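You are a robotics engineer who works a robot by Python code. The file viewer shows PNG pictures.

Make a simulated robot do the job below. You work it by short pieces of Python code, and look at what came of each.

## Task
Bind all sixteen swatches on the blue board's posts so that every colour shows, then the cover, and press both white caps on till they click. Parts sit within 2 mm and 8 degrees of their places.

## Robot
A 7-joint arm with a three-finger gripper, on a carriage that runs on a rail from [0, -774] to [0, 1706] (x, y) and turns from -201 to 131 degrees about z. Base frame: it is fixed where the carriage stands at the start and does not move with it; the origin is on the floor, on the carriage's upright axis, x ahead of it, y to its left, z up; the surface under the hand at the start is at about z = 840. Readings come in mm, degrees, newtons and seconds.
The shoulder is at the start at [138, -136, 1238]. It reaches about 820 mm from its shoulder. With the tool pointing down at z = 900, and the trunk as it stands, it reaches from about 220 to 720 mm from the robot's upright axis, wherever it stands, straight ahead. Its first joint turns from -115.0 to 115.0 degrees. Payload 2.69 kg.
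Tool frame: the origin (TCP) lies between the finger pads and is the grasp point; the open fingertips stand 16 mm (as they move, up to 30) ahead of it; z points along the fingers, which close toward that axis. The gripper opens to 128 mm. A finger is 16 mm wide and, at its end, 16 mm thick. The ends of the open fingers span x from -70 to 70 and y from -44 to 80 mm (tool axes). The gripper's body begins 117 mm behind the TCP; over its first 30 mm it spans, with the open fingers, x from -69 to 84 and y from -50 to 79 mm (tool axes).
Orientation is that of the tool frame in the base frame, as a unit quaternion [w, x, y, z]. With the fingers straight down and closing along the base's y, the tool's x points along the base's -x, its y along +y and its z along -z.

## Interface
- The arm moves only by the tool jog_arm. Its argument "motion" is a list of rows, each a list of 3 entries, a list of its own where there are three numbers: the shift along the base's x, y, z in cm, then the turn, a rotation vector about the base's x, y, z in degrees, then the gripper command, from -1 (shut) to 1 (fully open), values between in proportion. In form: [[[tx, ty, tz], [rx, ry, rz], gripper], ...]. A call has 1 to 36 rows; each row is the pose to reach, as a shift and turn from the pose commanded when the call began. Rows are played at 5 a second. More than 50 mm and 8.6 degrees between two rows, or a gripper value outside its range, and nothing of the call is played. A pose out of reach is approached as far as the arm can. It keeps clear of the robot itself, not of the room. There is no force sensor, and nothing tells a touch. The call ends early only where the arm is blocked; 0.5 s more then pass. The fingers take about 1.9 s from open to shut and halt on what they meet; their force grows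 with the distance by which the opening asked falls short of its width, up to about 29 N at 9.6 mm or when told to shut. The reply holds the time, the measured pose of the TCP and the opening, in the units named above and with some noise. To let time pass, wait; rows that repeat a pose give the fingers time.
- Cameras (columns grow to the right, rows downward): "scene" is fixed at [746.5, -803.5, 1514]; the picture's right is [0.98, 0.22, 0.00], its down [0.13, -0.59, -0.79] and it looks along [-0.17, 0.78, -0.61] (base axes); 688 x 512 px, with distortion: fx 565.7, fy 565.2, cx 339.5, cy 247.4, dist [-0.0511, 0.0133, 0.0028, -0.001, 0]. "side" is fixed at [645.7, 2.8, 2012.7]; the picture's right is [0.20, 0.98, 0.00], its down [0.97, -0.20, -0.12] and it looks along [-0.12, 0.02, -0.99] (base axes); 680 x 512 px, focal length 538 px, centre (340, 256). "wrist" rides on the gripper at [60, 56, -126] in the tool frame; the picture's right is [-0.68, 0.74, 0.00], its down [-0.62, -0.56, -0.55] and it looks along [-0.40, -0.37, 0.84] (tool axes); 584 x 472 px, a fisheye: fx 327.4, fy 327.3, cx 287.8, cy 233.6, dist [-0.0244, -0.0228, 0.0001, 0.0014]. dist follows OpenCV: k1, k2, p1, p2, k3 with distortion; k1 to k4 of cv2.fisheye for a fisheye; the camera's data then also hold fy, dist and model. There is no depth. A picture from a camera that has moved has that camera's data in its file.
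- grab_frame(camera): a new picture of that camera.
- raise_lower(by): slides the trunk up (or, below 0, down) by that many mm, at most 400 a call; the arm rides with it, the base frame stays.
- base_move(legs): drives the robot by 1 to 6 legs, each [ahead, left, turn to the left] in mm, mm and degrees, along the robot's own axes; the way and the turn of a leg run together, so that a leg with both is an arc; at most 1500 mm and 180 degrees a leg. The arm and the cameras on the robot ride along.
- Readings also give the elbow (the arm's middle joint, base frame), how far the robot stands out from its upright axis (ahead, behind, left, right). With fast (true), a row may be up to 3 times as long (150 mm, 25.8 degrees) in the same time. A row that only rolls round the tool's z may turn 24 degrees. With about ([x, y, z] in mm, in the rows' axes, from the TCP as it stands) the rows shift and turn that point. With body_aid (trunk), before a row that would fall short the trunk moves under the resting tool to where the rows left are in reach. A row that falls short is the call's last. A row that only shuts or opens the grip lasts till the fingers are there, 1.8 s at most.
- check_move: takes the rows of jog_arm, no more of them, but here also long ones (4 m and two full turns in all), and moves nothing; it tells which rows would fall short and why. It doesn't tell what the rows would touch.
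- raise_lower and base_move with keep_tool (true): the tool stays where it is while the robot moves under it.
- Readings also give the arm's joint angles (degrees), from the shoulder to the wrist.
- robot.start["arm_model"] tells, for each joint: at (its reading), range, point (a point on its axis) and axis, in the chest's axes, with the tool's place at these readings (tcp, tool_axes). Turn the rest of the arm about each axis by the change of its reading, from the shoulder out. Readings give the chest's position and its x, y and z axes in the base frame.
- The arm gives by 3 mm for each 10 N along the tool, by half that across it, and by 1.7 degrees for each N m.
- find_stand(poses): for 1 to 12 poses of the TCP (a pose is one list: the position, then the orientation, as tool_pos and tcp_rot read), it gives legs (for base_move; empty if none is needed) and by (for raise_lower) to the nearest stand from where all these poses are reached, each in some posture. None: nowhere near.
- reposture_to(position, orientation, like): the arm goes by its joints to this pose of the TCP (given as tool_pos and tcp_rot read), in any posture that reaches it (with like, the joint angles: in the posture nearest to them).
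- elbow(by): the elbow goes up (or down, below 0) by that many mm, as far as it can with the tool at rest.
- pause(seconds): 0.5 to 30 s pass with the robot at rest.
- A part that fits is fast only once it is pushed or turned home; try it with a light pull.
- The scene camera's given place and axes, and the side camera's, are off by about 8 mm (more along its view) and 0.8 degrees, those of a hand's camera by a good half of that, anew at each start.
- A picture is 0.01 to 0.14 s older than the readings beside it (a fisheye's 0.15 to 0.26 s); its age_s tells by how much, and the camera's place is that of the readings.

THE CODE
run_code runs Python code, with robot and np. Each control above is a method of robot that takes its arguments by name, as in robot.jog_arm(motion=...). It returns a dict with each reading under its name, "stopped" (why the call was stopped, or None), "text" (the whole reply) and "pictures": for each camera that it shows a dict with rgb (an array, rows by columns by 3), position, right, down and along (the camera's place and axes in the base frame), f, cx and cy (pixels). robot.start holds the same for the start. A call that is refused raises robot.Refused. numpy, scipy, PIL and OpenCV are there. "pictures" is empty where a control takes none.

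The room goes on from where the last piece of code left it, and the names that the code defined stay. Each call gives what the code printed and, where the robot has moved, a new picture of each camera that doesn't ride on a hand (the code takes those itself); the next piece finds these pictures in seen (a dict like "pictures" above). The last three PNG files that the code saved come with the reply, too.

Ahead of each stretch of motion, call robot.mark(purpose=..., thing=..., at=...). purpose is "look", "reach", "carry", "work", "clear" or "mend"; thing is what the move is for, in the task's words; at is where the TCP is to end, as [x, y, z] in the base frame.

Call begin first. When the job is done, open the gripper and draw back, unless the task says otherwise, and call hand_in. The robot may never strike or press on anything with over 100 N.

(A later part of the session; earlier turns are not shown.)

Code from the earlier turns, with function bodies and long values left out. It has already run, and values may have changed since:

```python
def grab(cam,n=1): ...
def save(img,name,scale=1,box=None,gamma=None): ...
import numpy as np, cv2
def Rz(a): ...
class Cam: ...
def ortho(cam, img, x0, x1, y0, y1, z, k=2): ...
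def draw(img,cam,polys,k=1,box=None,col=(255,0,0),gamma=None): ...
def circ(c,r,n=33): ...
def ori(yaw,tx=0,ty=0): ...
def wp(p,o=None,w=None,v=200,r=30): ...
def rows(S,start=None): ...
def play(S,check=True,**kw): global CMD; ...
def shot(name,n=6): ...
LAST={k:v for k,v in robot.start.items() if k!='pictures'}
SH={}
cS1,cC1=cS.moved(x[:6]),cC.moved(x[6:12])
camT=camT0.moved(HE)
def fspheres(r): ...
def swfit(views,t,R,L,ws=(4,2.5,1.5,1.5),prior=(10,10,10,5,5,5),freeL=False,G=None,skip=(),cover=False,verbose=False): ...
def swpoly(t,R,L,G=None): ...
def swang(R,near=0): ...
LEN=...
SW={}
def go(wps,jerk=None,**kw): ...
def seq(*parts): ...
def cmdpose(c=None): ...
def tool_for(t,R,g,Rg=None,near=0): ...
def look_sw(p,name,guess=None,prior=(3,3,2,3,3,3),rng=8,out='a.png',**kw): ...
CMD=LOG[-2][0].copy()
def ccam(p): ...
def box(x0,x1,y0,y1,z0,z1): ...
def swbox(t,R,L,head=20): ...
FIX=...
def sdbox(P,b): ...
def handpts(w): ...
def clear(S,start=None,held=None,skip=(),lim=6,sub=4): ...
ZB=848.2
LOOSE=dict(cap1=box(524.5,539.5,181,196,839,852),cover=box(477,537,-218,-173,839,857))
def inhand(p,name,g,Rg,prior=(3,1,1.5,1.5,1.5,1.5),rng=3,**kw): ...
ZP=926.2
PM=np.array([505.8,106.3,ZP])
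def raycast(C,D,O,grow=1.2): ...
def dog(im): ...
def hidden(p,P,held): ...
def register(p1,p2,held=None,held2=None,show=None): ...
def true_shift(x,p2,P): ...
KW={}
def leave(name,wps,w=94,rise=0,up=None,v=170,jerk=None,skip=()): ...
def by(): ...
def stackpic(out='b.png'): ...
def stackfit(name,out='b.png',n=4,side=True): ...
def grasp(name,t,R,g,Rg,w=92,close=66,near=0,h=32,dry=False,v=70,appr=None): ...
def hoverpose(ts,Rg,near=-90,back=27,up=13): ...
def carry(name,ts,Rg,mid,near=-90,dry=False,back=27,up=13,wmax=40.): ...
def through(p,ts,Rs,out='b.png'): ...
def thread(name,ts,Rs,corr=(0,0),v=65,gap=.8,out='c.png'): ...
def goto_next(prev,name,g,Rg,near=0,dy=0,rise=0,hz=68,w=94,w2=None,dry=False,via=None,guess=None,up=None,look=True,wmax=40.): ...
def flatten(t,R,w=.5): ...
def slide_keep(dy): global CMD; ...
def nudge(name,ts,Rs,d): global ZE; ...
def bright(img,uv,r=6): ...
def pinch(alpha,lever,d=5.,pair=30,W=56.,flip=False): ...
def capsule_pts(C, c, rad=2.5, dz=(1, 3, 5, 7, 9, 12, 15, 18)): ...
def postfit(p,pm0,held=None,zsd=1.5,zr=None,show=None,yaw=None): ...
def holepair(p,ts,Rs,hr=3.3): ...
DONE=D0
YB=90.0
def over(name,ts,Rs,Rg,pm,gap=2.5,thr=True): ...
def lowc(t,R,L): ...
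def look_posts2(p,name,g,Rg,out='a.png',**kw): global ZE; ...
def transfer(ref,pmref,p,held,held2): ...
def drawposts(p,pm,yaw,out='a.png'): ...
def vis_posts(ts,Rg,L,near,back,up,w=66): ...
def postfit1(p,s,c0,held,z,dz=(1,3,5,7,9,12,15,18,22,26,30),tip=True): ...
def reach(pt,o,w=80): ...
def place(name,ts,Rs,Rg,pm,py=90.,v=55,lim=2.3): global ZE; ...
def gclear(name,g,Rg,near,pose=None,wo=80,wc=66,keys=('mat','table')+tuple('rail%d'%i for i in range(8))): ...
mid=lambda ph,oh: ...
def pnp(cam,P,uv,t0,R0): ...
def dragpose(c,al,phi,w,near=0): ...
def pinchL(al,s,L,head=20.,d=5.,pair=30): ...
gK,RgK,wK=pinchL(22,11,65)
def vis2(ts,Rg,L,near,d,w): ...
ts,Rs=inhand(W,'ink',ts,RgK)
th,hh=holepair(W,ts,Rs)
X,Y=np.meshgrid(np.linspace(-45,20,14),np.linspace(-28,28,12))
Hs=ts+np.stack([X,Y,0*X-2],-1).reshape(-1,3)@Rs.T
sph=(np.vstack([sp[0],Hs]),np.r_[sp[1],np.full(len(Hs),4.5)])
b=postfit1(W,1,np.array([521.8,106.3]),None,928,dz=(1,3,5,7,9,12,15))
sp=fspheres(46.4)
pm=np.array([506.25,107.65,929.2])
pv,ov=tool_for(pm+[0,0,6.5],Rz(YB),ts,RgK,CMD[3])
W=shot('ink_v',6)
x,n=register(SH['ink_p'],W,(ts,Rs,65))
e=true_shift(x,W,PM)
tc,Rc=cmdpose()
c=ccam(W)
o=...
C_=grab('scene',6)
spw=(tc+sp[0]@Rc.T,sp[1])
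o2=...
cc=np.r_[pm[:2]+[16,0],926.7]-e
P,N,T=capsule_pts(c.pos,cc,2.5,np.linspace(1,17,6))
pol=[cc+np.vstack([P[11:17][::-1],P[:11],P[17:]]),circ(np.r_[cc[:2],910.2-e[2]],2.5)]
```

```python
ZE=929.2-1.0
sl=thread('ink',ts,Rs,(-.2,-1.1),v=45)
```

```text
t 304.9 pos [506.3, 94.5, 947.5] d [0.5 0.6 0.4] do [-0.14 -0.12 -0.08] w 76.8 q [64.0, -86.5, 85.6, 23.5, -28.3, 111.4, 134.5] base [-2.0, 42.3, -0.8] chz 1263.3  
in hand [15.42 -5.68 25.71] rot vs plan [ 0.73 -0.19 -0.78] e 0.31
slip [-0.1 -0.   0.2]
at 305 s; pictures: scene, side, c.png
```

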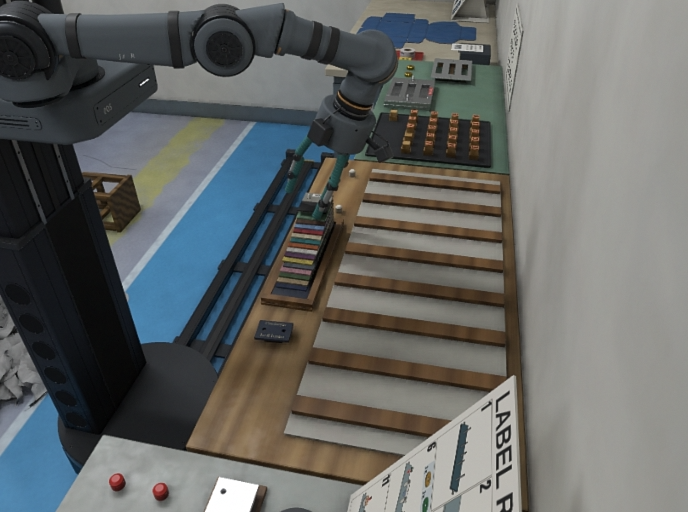

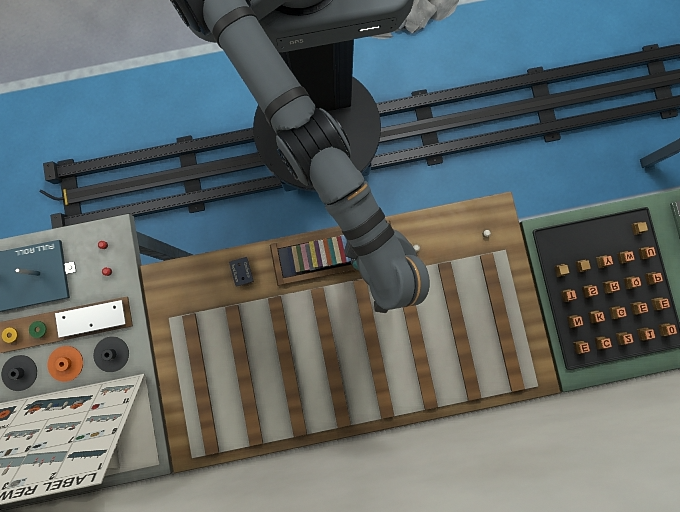

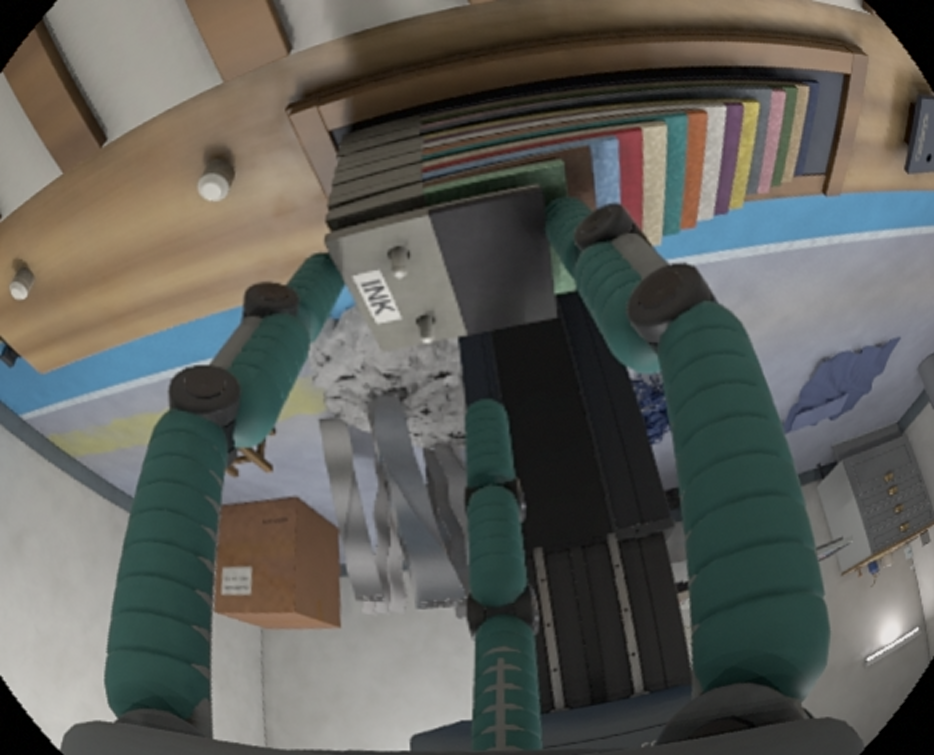

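```python
print(list(SH.keys()))
C_=grab('scene',6); S_=grab('side',6)
def crop(p,P,r,k,g=.7):
    c=p if isinstance(p,tuple) else (ccam(p),p['avg']); m=c[0].proj(np.array(P,float)).astype(int); im=c[1][max(m[1]-r,0):m[1]+r,max(m[0]-r,0):m[0]+r]
    im=np.pad(im,((0,2*r-im.shape[0]),(0,2*r-im.shape[1]),(0,0))); im=cv2.resize(im.astype(np.float32),None,fx=k,fy=k,interpolation=cv2.INTER_CUBIC); return 255*(np.clip(im,0,255)/255)**g
Pc=[507,-195,856]
A=np.hstack([crop(SH['cocoa_h'],Pc,60,5),crop(SH['ink_drag'],Pc,60,5)]); B=np.hstack([crop((cC1,C_['avg']),Pc,30,10),crop((cS1,S_['avg']),Pc,30,10)])
save(np.vstack([A,B]),'a.png')
for k in SH:
    c=ccam(SH[k]); d=np.linalg.norm(c.pos-Pc); uv=c.proj(np.array(Pc,float))
    if d<260 and 40<uv[0]<545 and 30<uv[1]<400 and not hidden(SH[k],np.array([Pc],float),None)[0]: print(k,round(d),uv.round(0),(c.pos-Pc).round(0))
```

```text
['start', 'navy_h', 'navy_d', 'navy_d2', 'navy_g', 'navy_p', 'navy_v', 'navy_v2', 'navy_v3', 'navy_t', 'sand_h', 'sand_g', 'sand_p', 'sand_v', 'sand_t', 'moss_h', 'moss_g', 'moss_p', 'moss_v', 'moss_t', 'rose_h', 'rose_g', 'rose_p', 'rose_v', 'rose_t', 'slate_h', 'slate_g', 'slate_p', 'slate_v', 'slate_v2', 'slate_t', 'lemon_h', 'lemon_g', 'lemon_p', 'lemon_v', 'lemon_t', 'plum_h', 'plum_g', 'plum_p', 'plum_v', 'plum_t', 'chalk_h', 'chalk_g', 'chalk_l', 'chalk_p', 'chalk_v', 'chalk_t', 'rust_h', 'rust_g', 'rust_p', 'rust_v', 'rust_t', 'lagoon_h', 'lagoon_press', 'lagoon_drag', 'lagoon_h2', 'lagoon_g', 'lagoon_p', 'lagoon_v', 'lagoon_t', 'ivory_h', 'ivory_g', 'ivory_p', 'ivory_v', 'ivory_t', 'cherry_h', 'cherry_g', 'cherry_p', 'cherry_v', 'cherry_v2', 'cherry_t', 'sky_h', 'sky_g', 'sky_p', 'sky_v', 'sky_t', 'cocoa_h', 'cocoa_g', 'cocoa_p', 'cocoa_v', 'cocoa_t', 'mint_h', 'mint_g', 'mint_p', 'mint_v', 'mint_t',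 'mint_jam', 'mint_jam2', 'mint_rel', 'ink_h', 'ink_press', 'ink_drag', 'ink_h2', 'ink_g', 'ink_p', 'ink_v', 'ink_t']
navy_d2 197 [53. 97.] [ 82.  99. 150.]
navy_g 197 [53. 97.] [ 82.  99. 150.]
cocoa_h 244 [62. 97.] [116. -98. 191.]
at 305 s; pictures: a.png
```

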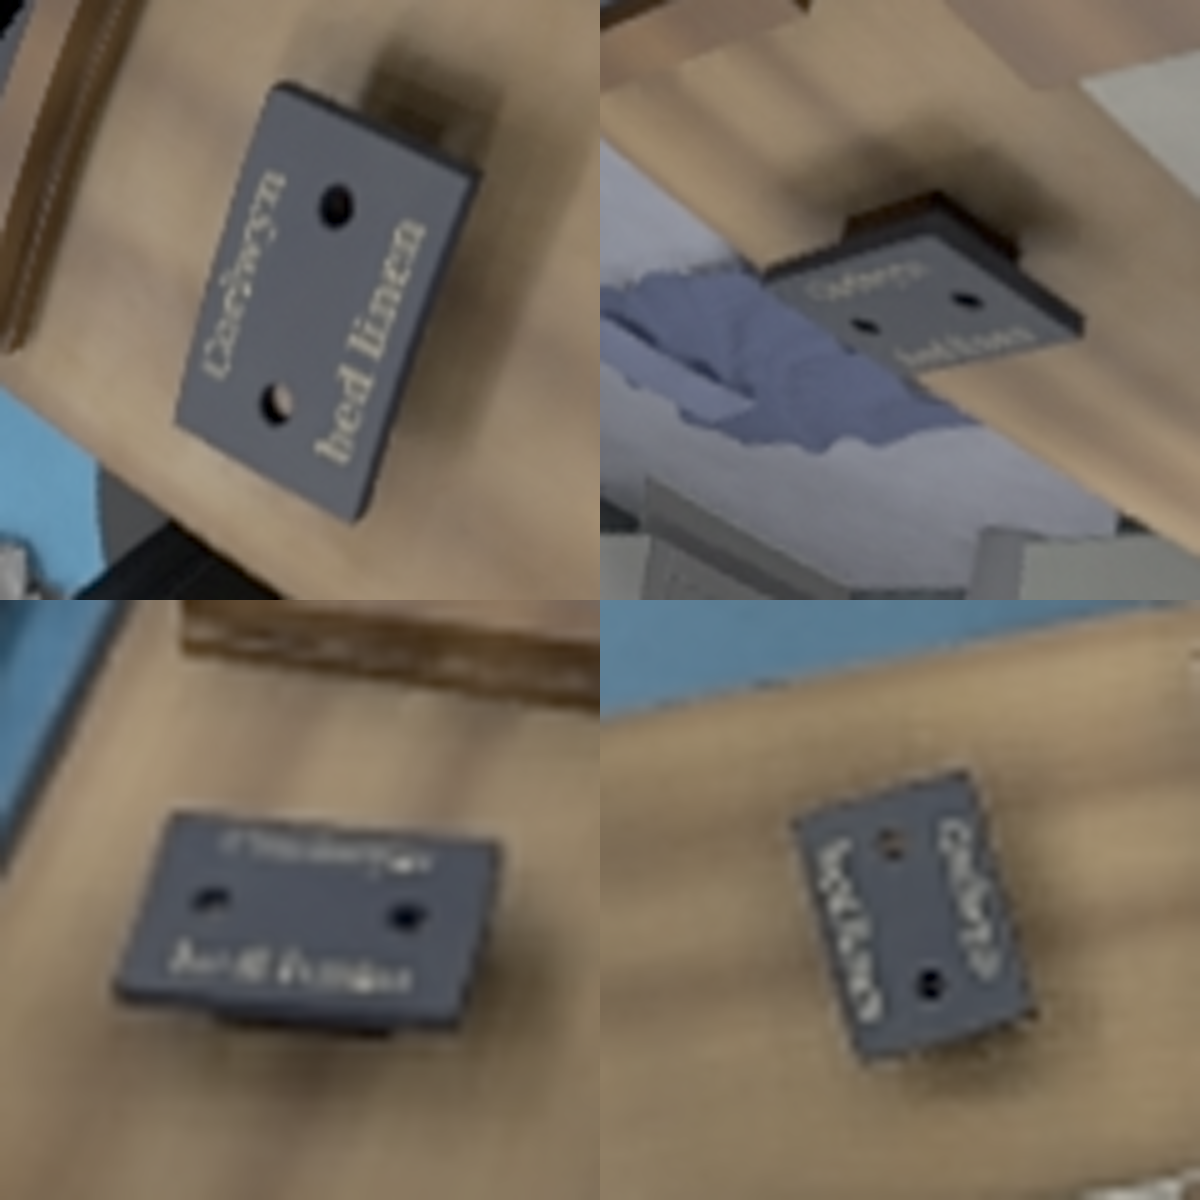

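```python
ims=[]
for k in ('start','navy_h','navy_g'):
    p=SH[k]
    try: c=ccam(p)
    except Exception: c=Cam(p)
    ims.append(ortho(c,p['avg'],440,575,-240,160,848,3))
save(np.vstack(ims),'a.png',1,gamma=.6)
GC=dict(W=56.,t=4.,head=20.,hr=3.3,hs=16.); LEN['cover']=40.; KW['cover']=dict(G=GC,cover=True)
tCv=np.array([507,-195.2,855.8]); 
o=swfit([(cC1,C_['avg'],None),(cS1,S_['avg'],None)],tCv,Rz(95),40,ws=(2,1.5,1.2),prior=(3,3,3,1,1,3),verbose=True,**KW['cover']); print(o[0].round(1),swang(o[1],90),o[3])
for k in ('cocoa_h','navy_g'):
    p=SH[k]; o1=swfit([(ccam(p),p['avg'],None)],o[0],o[1],40,ws=(3,2,1.2,1.2),prior=(3,3,3,1,1,3),verbose=True,**KW['cover']); print(k,o1[0].round(1),swang(o1[1],90),o1[3])
SW['cover']=(o[0],Rz(swang(o[1],90)[0]))
```

```text
{'h0': (40, 0.06), 'h1': (40, -0.08), 'head': (38, -0.16), 's0': (27, 0.21), 's1': (28, 0.08), 'tail': (38, 0.09)}
[ 507.1 -194.7  856.3] [94.93 -5.22 -0.24] 0.38315469241227357
{'h0': (9, 0.32), 'h1': (15, 0.59), 'head': (21, -0.09), 's0': (14, 0.01), 's1': (14, -0.0), 'tail': (21, 0.03)}
cocoa_h [ 500.4 -189.8  847.9] [95.65 -1.46  0.88] 0.15045318416625764
{'h0': (20, 0.06), 'h1': (17, 0.09), 'head': (21, -0.03), 's0': (10, -0.13), 's1': (14, 0.12), 'tail': (21, 0.06)}
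navy_g [ 507.  -195.3  858.4] [95.    0.13  0.01] 0.15793012812956503
at 305 s; pictures: a.png
```

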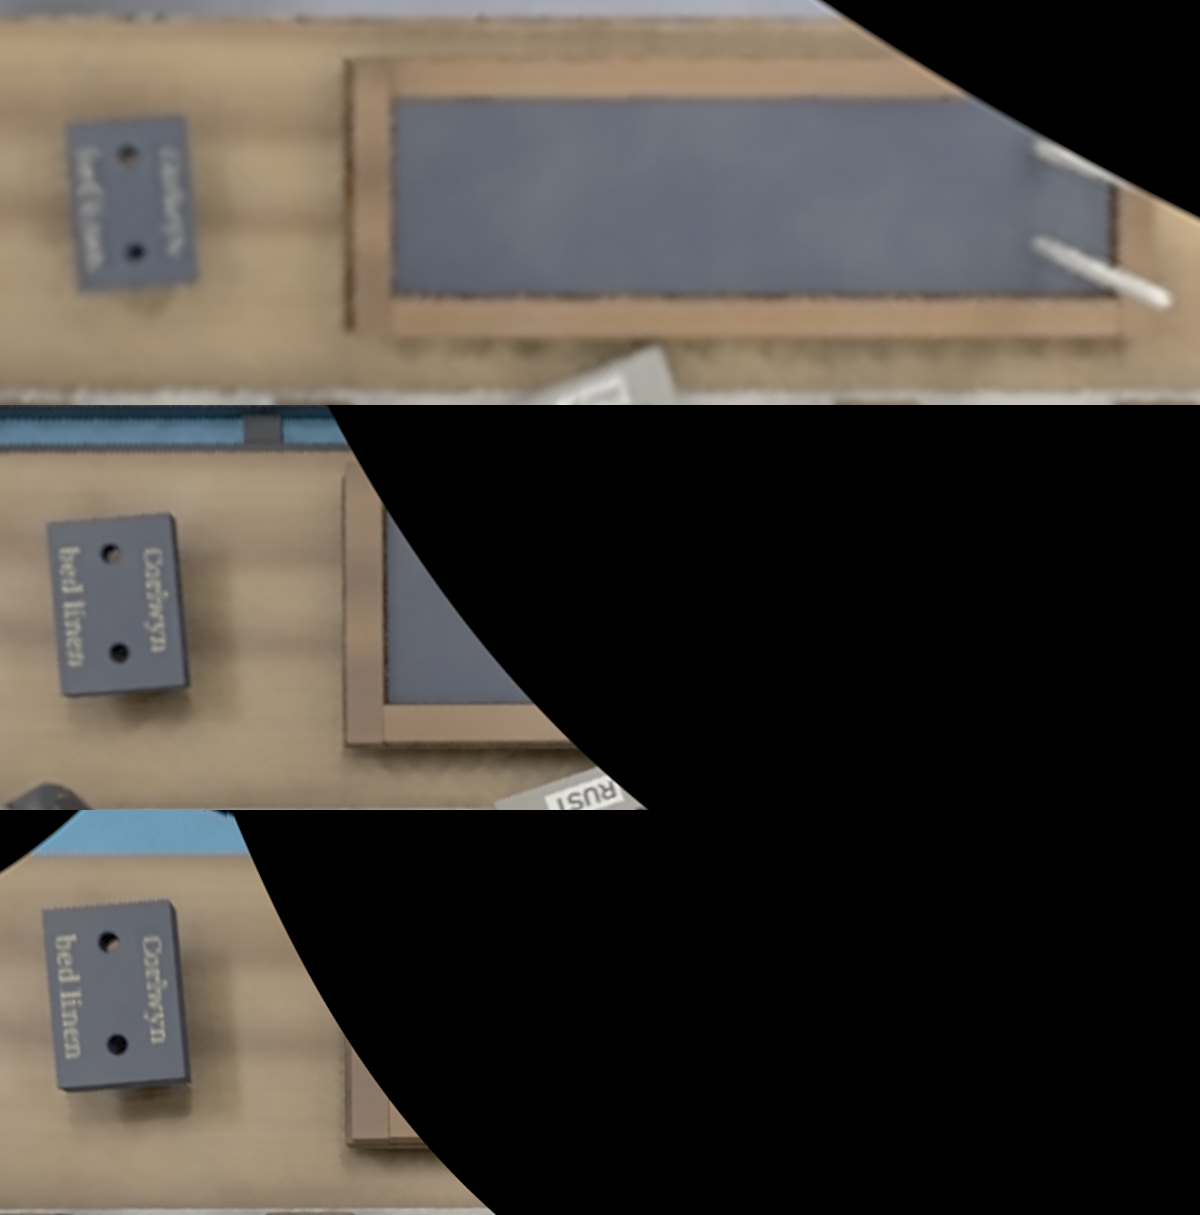

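```python
def obstacles():
    O=dict(FIX); O.update(LOOSE)
    for n,(t,R) in SW.items():
        if n not in DONE and n in LEN and n!='cover': O[n]=swbox(t,R,LEN[n])
    for i,n in enumerate(DONE): O['stack' if i==len(DONE)-1 else 'st%d'%i]=swbox(np.array([505.8,106.3,ZB+4*i+4]),Rz(90),LEN[n])
    return O
SW['cover']=(np.array([507.1,-195,856.6]),Rz(95)); print(LOOSE['cover'])
gV,RgV=pinch(18,2)
pt,oo=tool_for(*SW['cover'],gV,RgV,-60); a=-ori(*oo)[:,2]; phv=pt+a*45; p0=CMD[:3].copy()
if 'ink' not in DONE: DONE.append('ink')
S=seq(91.,([wp([p0[0]+4,p0[1],985],v=150,r=20),wp(phv+[0,110,45],oo+[-28,5,6],82,v=220,r=50),wp(phv,oo,80,v=200)],dict(jerk=700)))
c=clear(S[1:],S[0],lim=8); tx=robot.check_move(motion=rows(np.vstack([S,np.r_[pt,oo,80]])))['text']; print(len(S),tx,pt,oo)
if 'every row' in tx and all(v[0]>3 or v[2]==0 for v in c.values()):
    robot.mark(purpose='clear',thing='ink swatch',at=[float(a) for a in p0]); play(S[:1],check=False)
    robot.mark(purpose='reach',thing='cover',at=[float(a) for a in pt]); play(S[1:])
    W=shot('cover_h',4); t,R,e=look_sw(W,'cover',prior=(3,3,2,1,1,3),rng=6,**KW['cover'])
    o=stackfit('ink',side=False)
```

```text
(array([ 507. , -195.5,  848. ]), array([[1., 0., 0.],
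       [0., 1., 0.],
       [0., 0., 1.]]), array([30. , 22.5,  9. ]))
clearance: {'st14': (4.8, 'f1', 0), 'stack': (6.9, 'f1', 0)}
18 every row is in reach [ 508.33140929 -209.07507257  883.8844741 ] [-55.         -17.93150457  -1.56880337]
t 305.7 pos [506.2, 94.4, 947.6] d [0.4 0.5 0.5] do [-0.14 -0.12 -0.08] w 90.5 q [64.1, -86.6, 85.6, 23.5, -28.3, 111.4, 134.5] base [-2.0, 42.3, -0.8] chz 1263.3  
t 309.6 pos [505.6, -196.4, 926.4] d [-1.5 -1.2 -0.3] do [-0.41 -0.02 -0.18] w 81.1 q [98.0, -99.0, 66.7, 71.1, -39.8, 50.8, 61.9] base [-2.0, 42.3, -0.8] chz 1259.3  
cover seen [ 508.39 -195.22  857.61] [95.22  0.3   0.04] moved [ 1.3 -0.2  1. ] e 0.17
ink on stack [506.7 106.5 911.4] [90.63 -0.31 -0.03] expected z 912.2 e 0.19
at 310 s; pictures: scene, side, a.png, b.png
```

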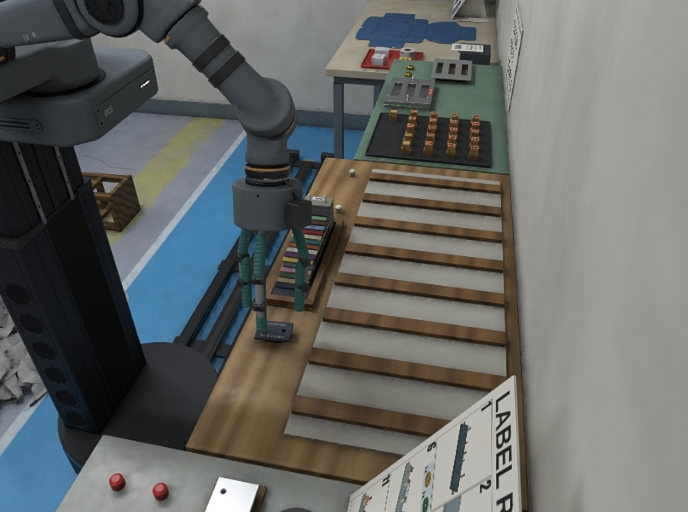

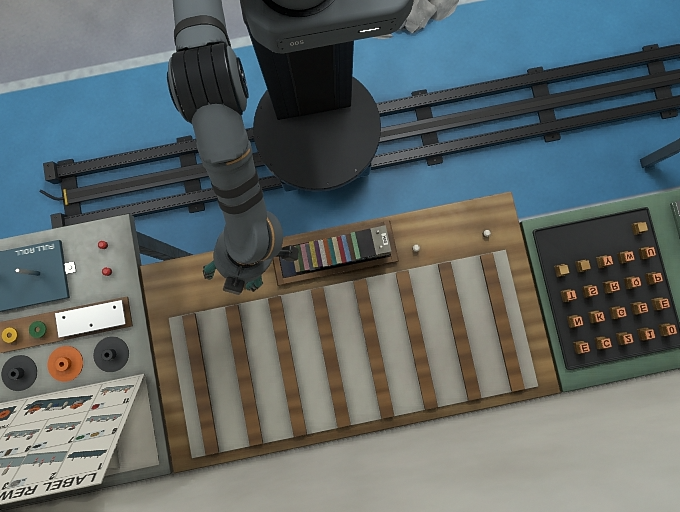

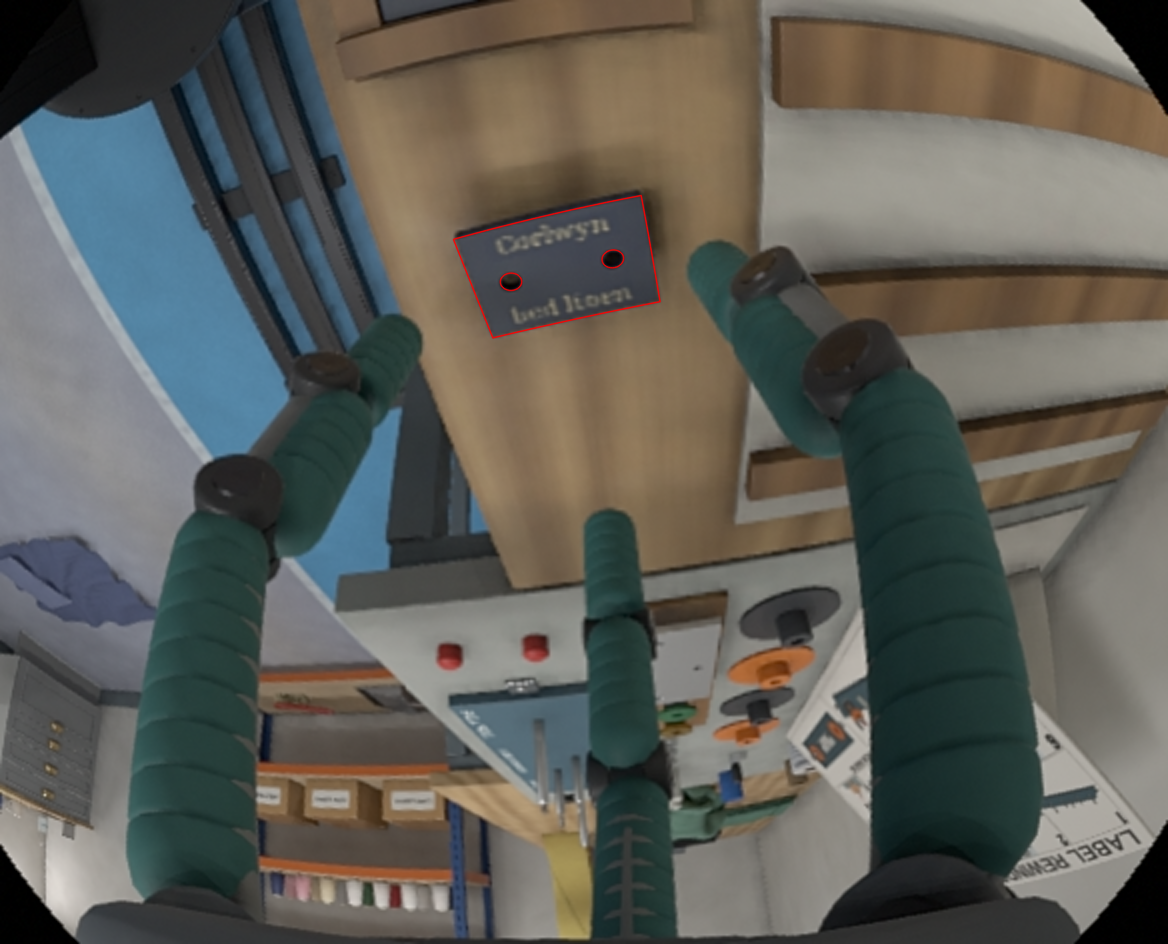

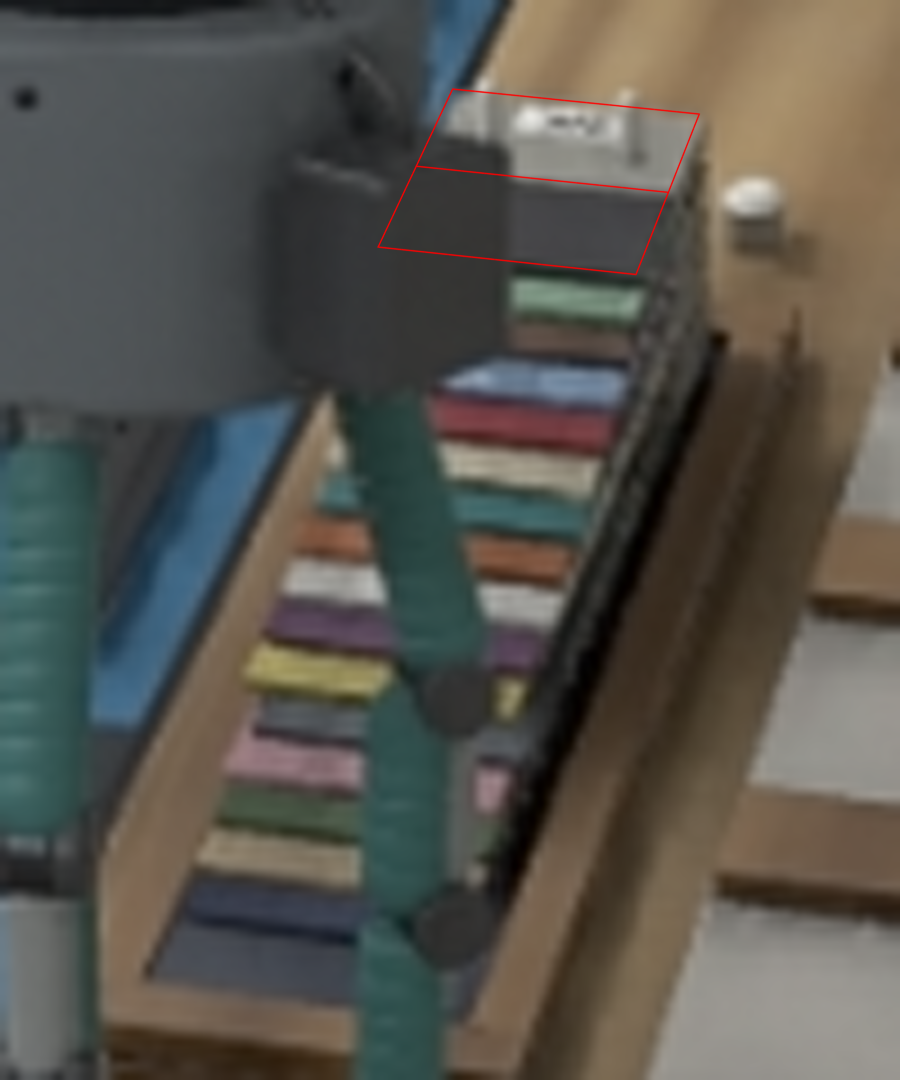

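```python
tV,RV=np.array([508.2,-195.3,857.3]),Rz(95.2); LOOSE['cover']=swbox(tV,RV,40); LOOSE['block']=box(490,524,-208,-182,839,852.5)
ts,Rs=grasp('cover',tV,RV,gV,RgV,w=80,close=52,near=-60,h=20,v=55); print(gV)
p1=CMD[:3].copy()
for back in (19,22,25): print(back,[vis_posts(ts,RgV,40,-60,back,up) for up in (12,15)])
mid=lambda ph,oh:[wp(p1+[0,6,60],v=130,r=40),wp(ph+[0,-75,3],oh,v=220,r=35)]
S=carry('cover',ts,RgV,mid,near=-60,dry=True,back=20,up=15)
```

```text
clearance: {'cover': (5.6, 'f1', 3)}
grasp at [ 509.5 -209.4  884.6] [-54.8 -17.9  -1.6]
t 311.3 pos [509.7, -209.8, 883.1] d [ 0.2 -0.4 -1.5] do [-0.3  -0.06 -0.01] w 66.5 q [95.7, -95.2, 73.4, 67.3, -40.4, 47.3, 63.1] base [-2.0, 42.3, -0.8] chz 1259.4  
in hand [18.77 10.56 21.24] rot vs plan [-0.66 -0.38 -1.11] e 0.17
[18.93883999 10.93434437 21.58302612]
19 [['S...', 'S...'], ['....', '....']]
22 [['....', '....'], ['....', '....']]
25 [['....', '....'], ['....', '....']]
clearance: {}
13 rows
every row is in reach
at 311 s; pictures: scene, side, c.png
```

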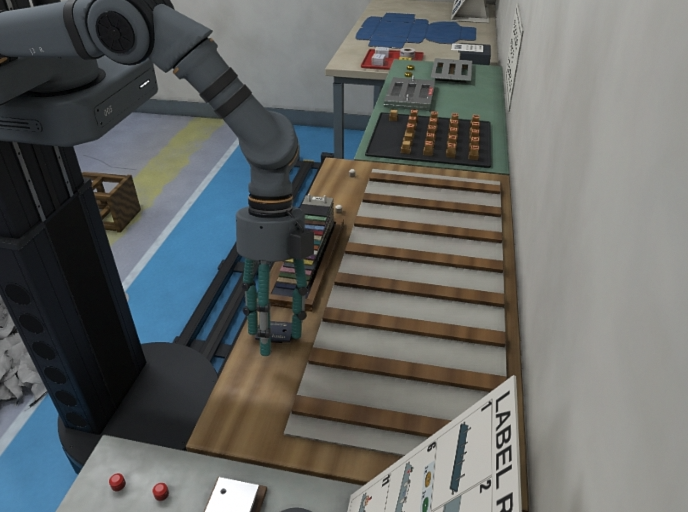

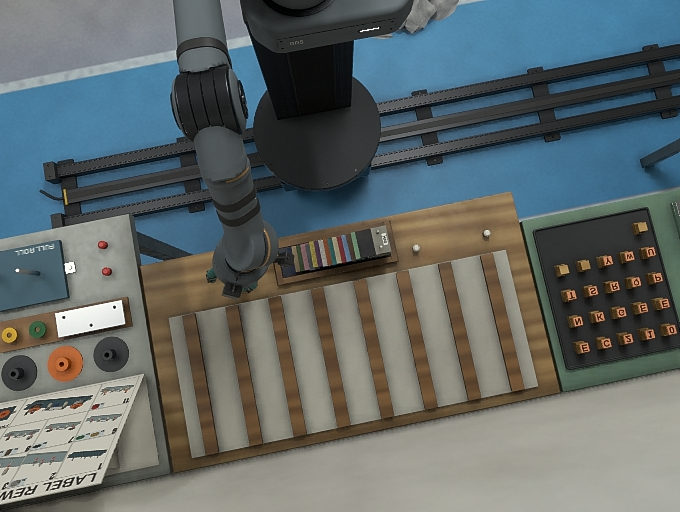

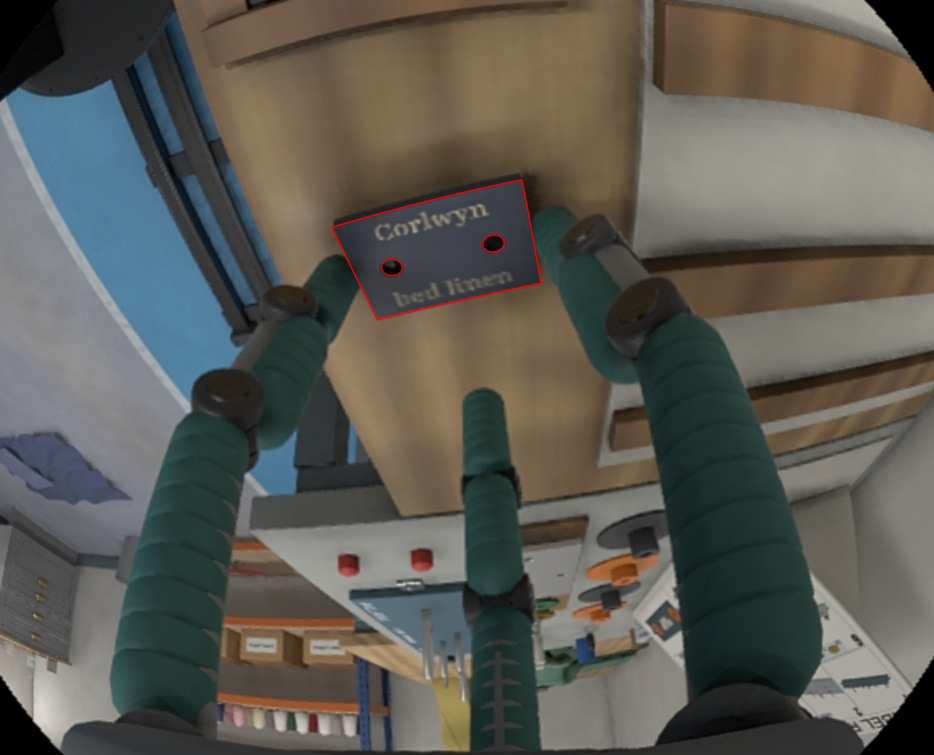

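```python
ts,Rs,pm,py=carry('cover',ts,RgV,mid,near=-60,back=20,up=15); LOOSE.pop('cover',None)
W=SH['cover_p']; tc,Rc=cmdpose()
def heldsph(ts,Rs,L,w):
    X,Y=np.meshgrid(np.linspace(20-L,20,int(L/4.5)),np.linspace(-28,28,12)); Hs=ts+np.stack([X,Y,0*X-2],-1).reshape(-1,3)@Rs.T; sp=fspheres(w/2+8); return (np.vstack([sp[0],Hs]),np.r_[sp[1],np.full(len(Hs),4.5)])
sph=heldsph(ts,Rs,40,66.5)
o=swfit([(camT,W['avg'],sph)],Rc.T@(np.array([506.2,106.8,913])-tc),Rc.T@Rz(90.5),65,ws=(2.5,1.5,1.2,1.2),prior=(2,2,2,.3,.3,.7),skip=('h0','h1'),verbose=True); print('ink',(tc+Rc@o[0]).round(2),swang(Rc@o[1],90),round(o[3],2),o[4][:3].round(2))
save(draw(W['avg'],camT,swpoly(o[0],o[1],65)+swpoly(ts,Rs,40,GC),6,(190,50,360,210),gamma=.8),'b.png')
```

```text
clearance: {}
13 rows
t 314.3 pos [506.8, 73.6, 968.5] d [0.8 1.2 0.4] do [ 0.12 -0.09 -0.07] w 66.5 q [71.2, -105.7, 63.6, 64.4, -37.6, 74.4, 82.2] base [-2.0, 42.3, -0.8] chz 1255.2  
in hand [18.67 10.45 21.53] rot vs plan [-0.69 -0.51 -1.23] e 0.29
by holes [18.63 10.5  21.07] [-0.24  3.32  3.37]
postfit [505.59 106.39 928.36   2.53  89.8 ] sd [0.07 0.25 0.51 0.06 0.28] n [13, 19] e 0.29
z prior 927.4 | holes [505.79  86.14 941.19] [91.44 -0.09 -0.43]
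{'g0': (12, -0.09), 'g1': (12, -0.05), 'head': (15, 0.05), 'l0': (4, 0.18), 'l1': (4, 0.14), 'l2': (14, 0.04), 'l3': (14, -0.01)}
ink [505.97 105.72 911.92] [91.03  0.44 -0.55] 0.21 [0.04 0.04 0.25]
at 314 s; pictures: scene, side, a.png, b.png
```

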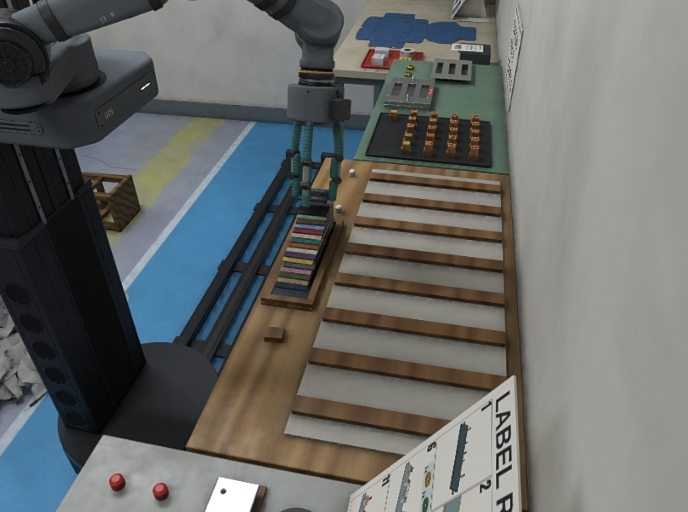

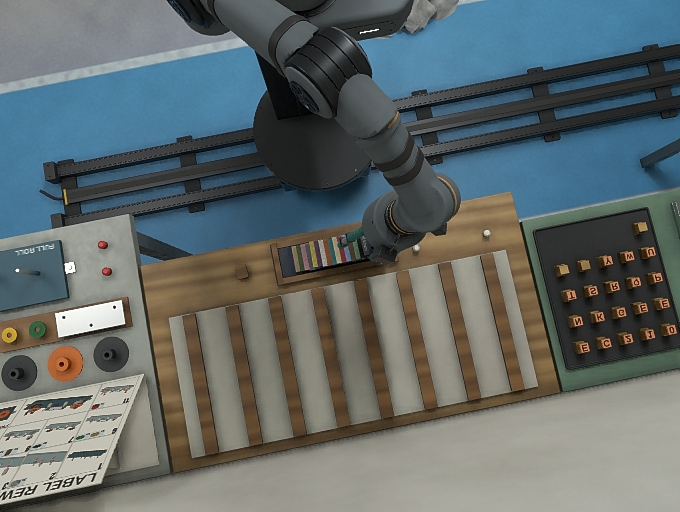

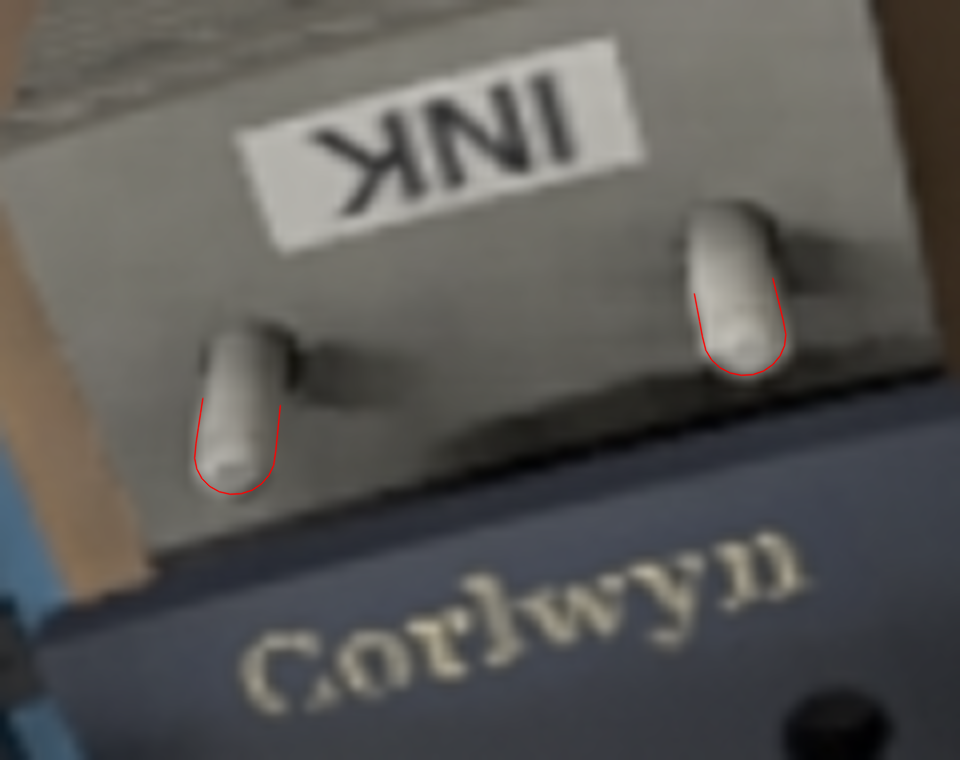

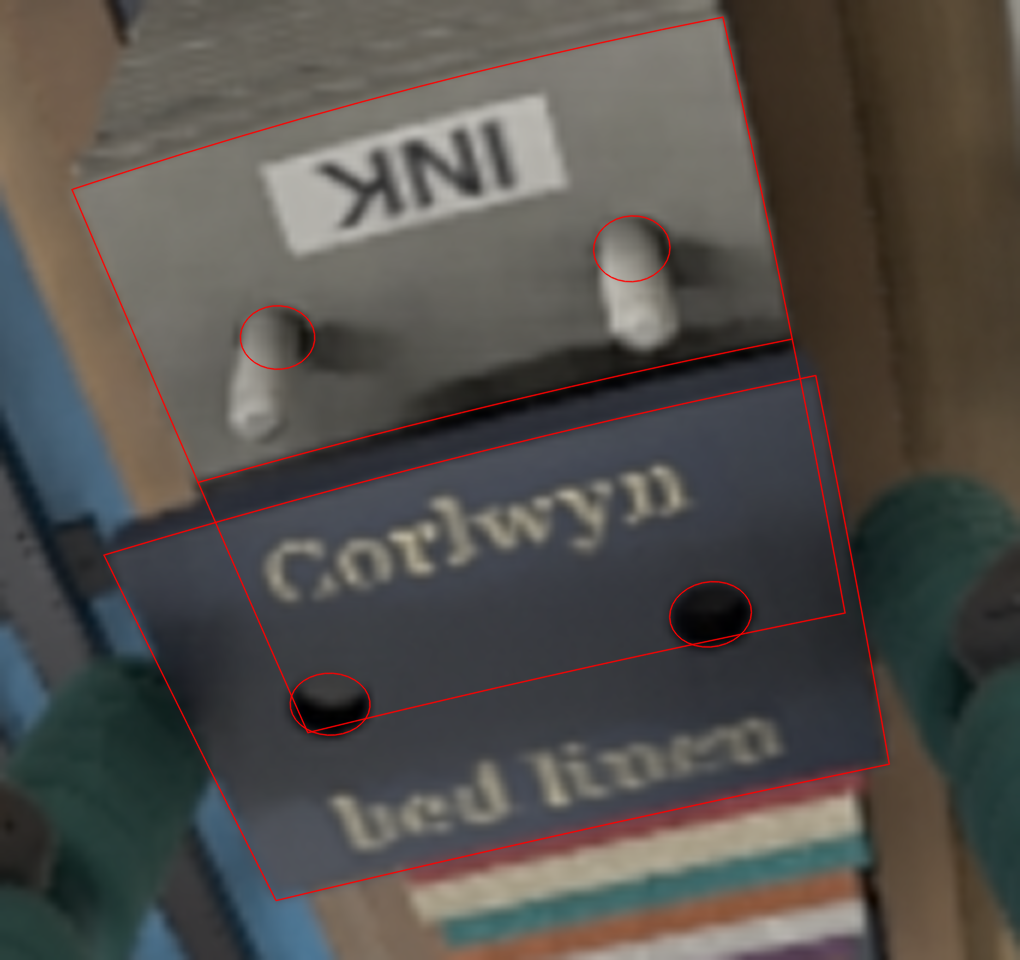

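```python
pm=np.array([505.6,106.1,928.0]); ZE=pm[2]; inkP=tc+Rc@o[0]; inkR=Rc@o[1]
dyaw=swang(Rc@Rs,90)[0]-swang(Rc@RgV,90)[0]; print(dyaw)
robot.mark(purpose='carry',thing='cover',at=[505.8,92.,946.])
e=over('cover',ts,Rs,RgV@Rz(dyaw*.9),pm,thr=False)
W=SH['cover_v']; tc,Rc=cmdpose()
o=swfit([(camT,W['avg'],sph)],Rc.T@(inkP-tc),Rc.T@inkR,65,ws=(3,1.5,1.2,1.2),prior=(2,2,1,.2,.2,.4),skip=('h0','h1'),verbose=True); print('by ink: hand off',(inkP-tc-Rc@o[0]).round(2),o[3],o[4][:3].round(2))
print('by readings',(np.array(W['read']['tool_pos'])-W['cmd'][:3]-np.array(SH['cover_p']['read']['tool_pos'])+SH['cover_p']['cmd'][:3]).round(1))
save(draw(W['avg'],camT,swpoly(o[0],o[1],65),6,(190,70,360,210),gamma=.8),'a.png')
```

```text
1.4399999999999977
step [-0.5 20.  -6.7]
t 315.6 pos [506.0, 92.8, 960.3] d [ 0.5  0.5 -1.1] do [-0.35  0.01  0.  ] w 66.5 q [67.9, -104.5, 65.4, 62.4, -37.1, 75.7, 84.7] base [-2.0, 42.3, -0.8] chz 1255.2  
hand off by [-0.9  -0.67 -0.24] turn [ 0.18  0.02 -0.35] 14467
{'g0': (2, -0.08), 'g1': (2, -0.21), 'head': (20, 0.04), 'l0': (1, 0.21), 'l1': (1, 0.07), 'l3': (14, -0.06)}
by ink: hand off [-0.76 -0.03  0.37] 0.2725347995057428 [0.08 0.1  0.51]
by readings [-0.3 -0.8 -1.5]
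at 316 s; pictures: scene, side, b.png, a.png
```

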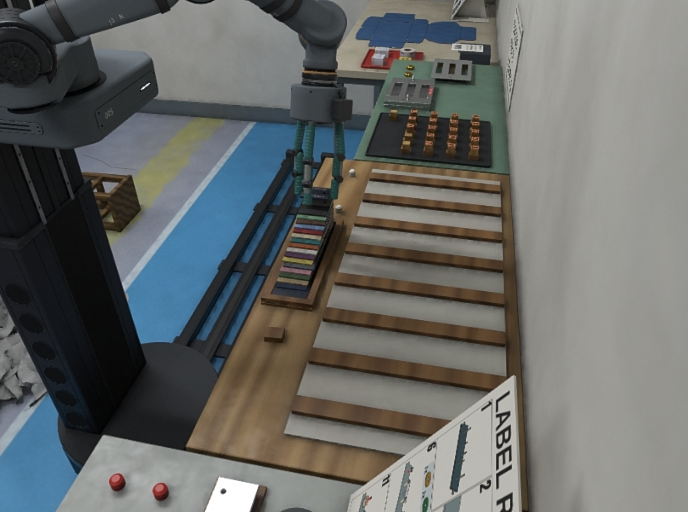

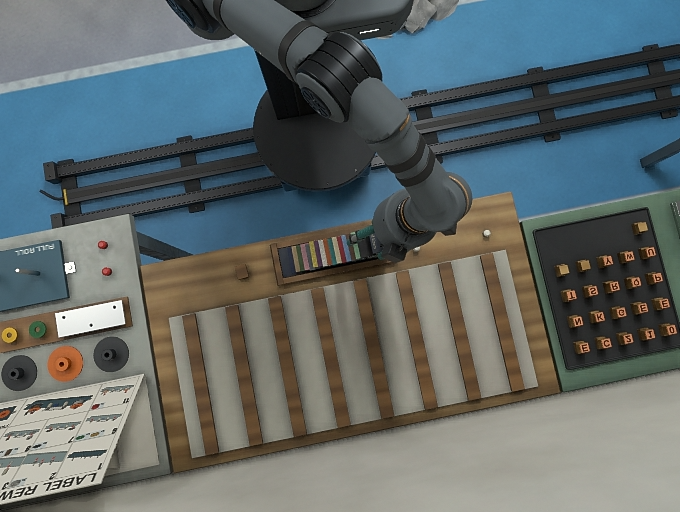

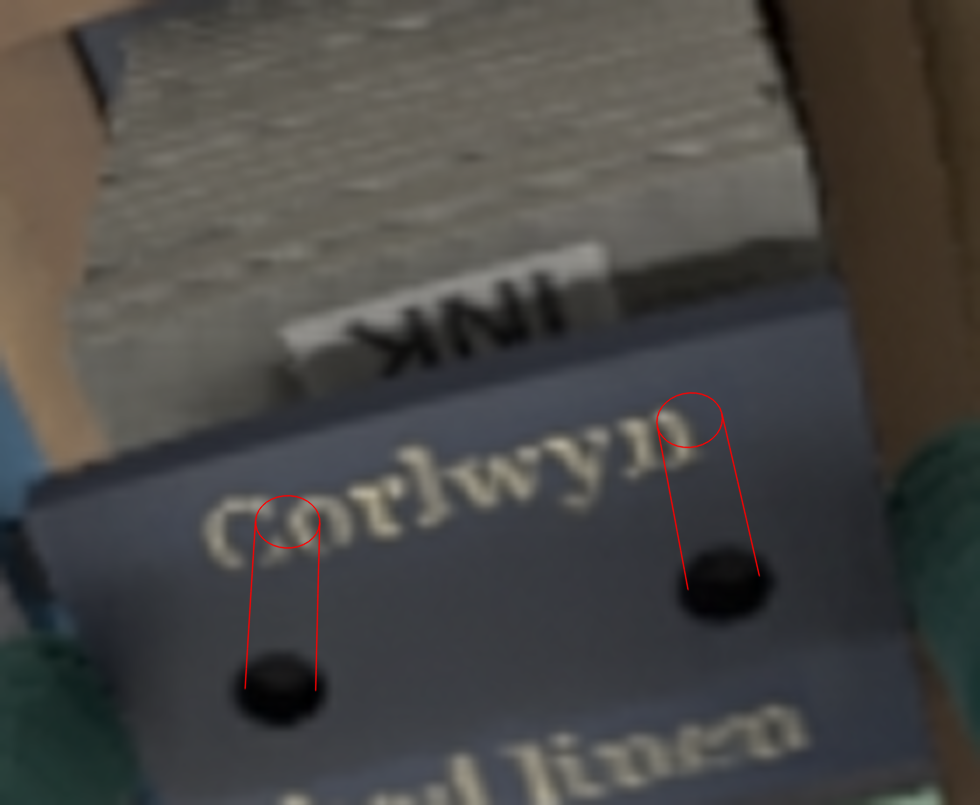

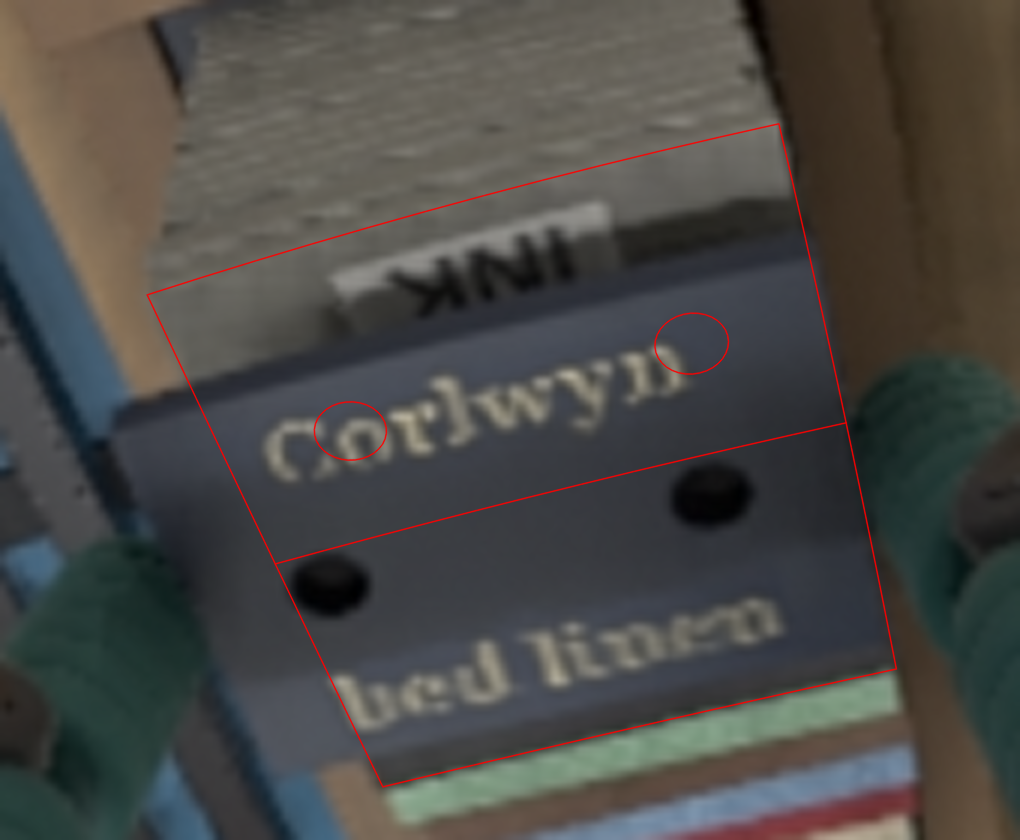

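```python
ZE=928.2
def thread2(name,ts,Rs,corr,gap):
    t,R=cmdpose(); h=t+R@ts; P,r,lab=handpts(LAST['grip_width']); low=((t+P@R.T)[:,2]-r).min(); top=ZB+4*len(DONE)+(ZE-ZP-1.5)
    dz=max(top+4+1-h[2],top+gap-low); p=t+[corr[0],corr[1],0]; pf=p+[0,0,dz]; print('cover top to',h[2]+dz)
    robot.mark(purpose='carry',thing=name,at=[float(a) for a in pf])
    play(seq([wp(p+[0,0,-1.3],v=20,r=1),wp(pf,v=22)]))
thread2('cover',ts,Rs,(.8,.5),-1.8)
W=shot('cover_t',3); t2,R2=inhand(W,'cover',ts,Rs,rng=0,skip=('h0','h1'),**KW['cover']); print('slip',(t2-ts).round(1)); save(W['avg'],'c.png',1.6,gamma=.8)
```

```text
cover top to 920.009106285794
t 316.6 pos [505.3, 93.0, 948.3] d [-1.   0.2  1.4] do [-0.35  0.01  0.  ] w 66.5 q [67.6, -104.2, 67.2, 61.8, -36.8, 74.3, 85.6] base [-2.0, 42.3, -0.8] chz 1255.2  
in hand [18.74 10.46 21.5 ] rot vs plan [ 0.02 -0.25 -0.01] e 0.18
slip [ 0.1 -0.   0.2]
at 317 s; pictures: scene, side, c.png
```

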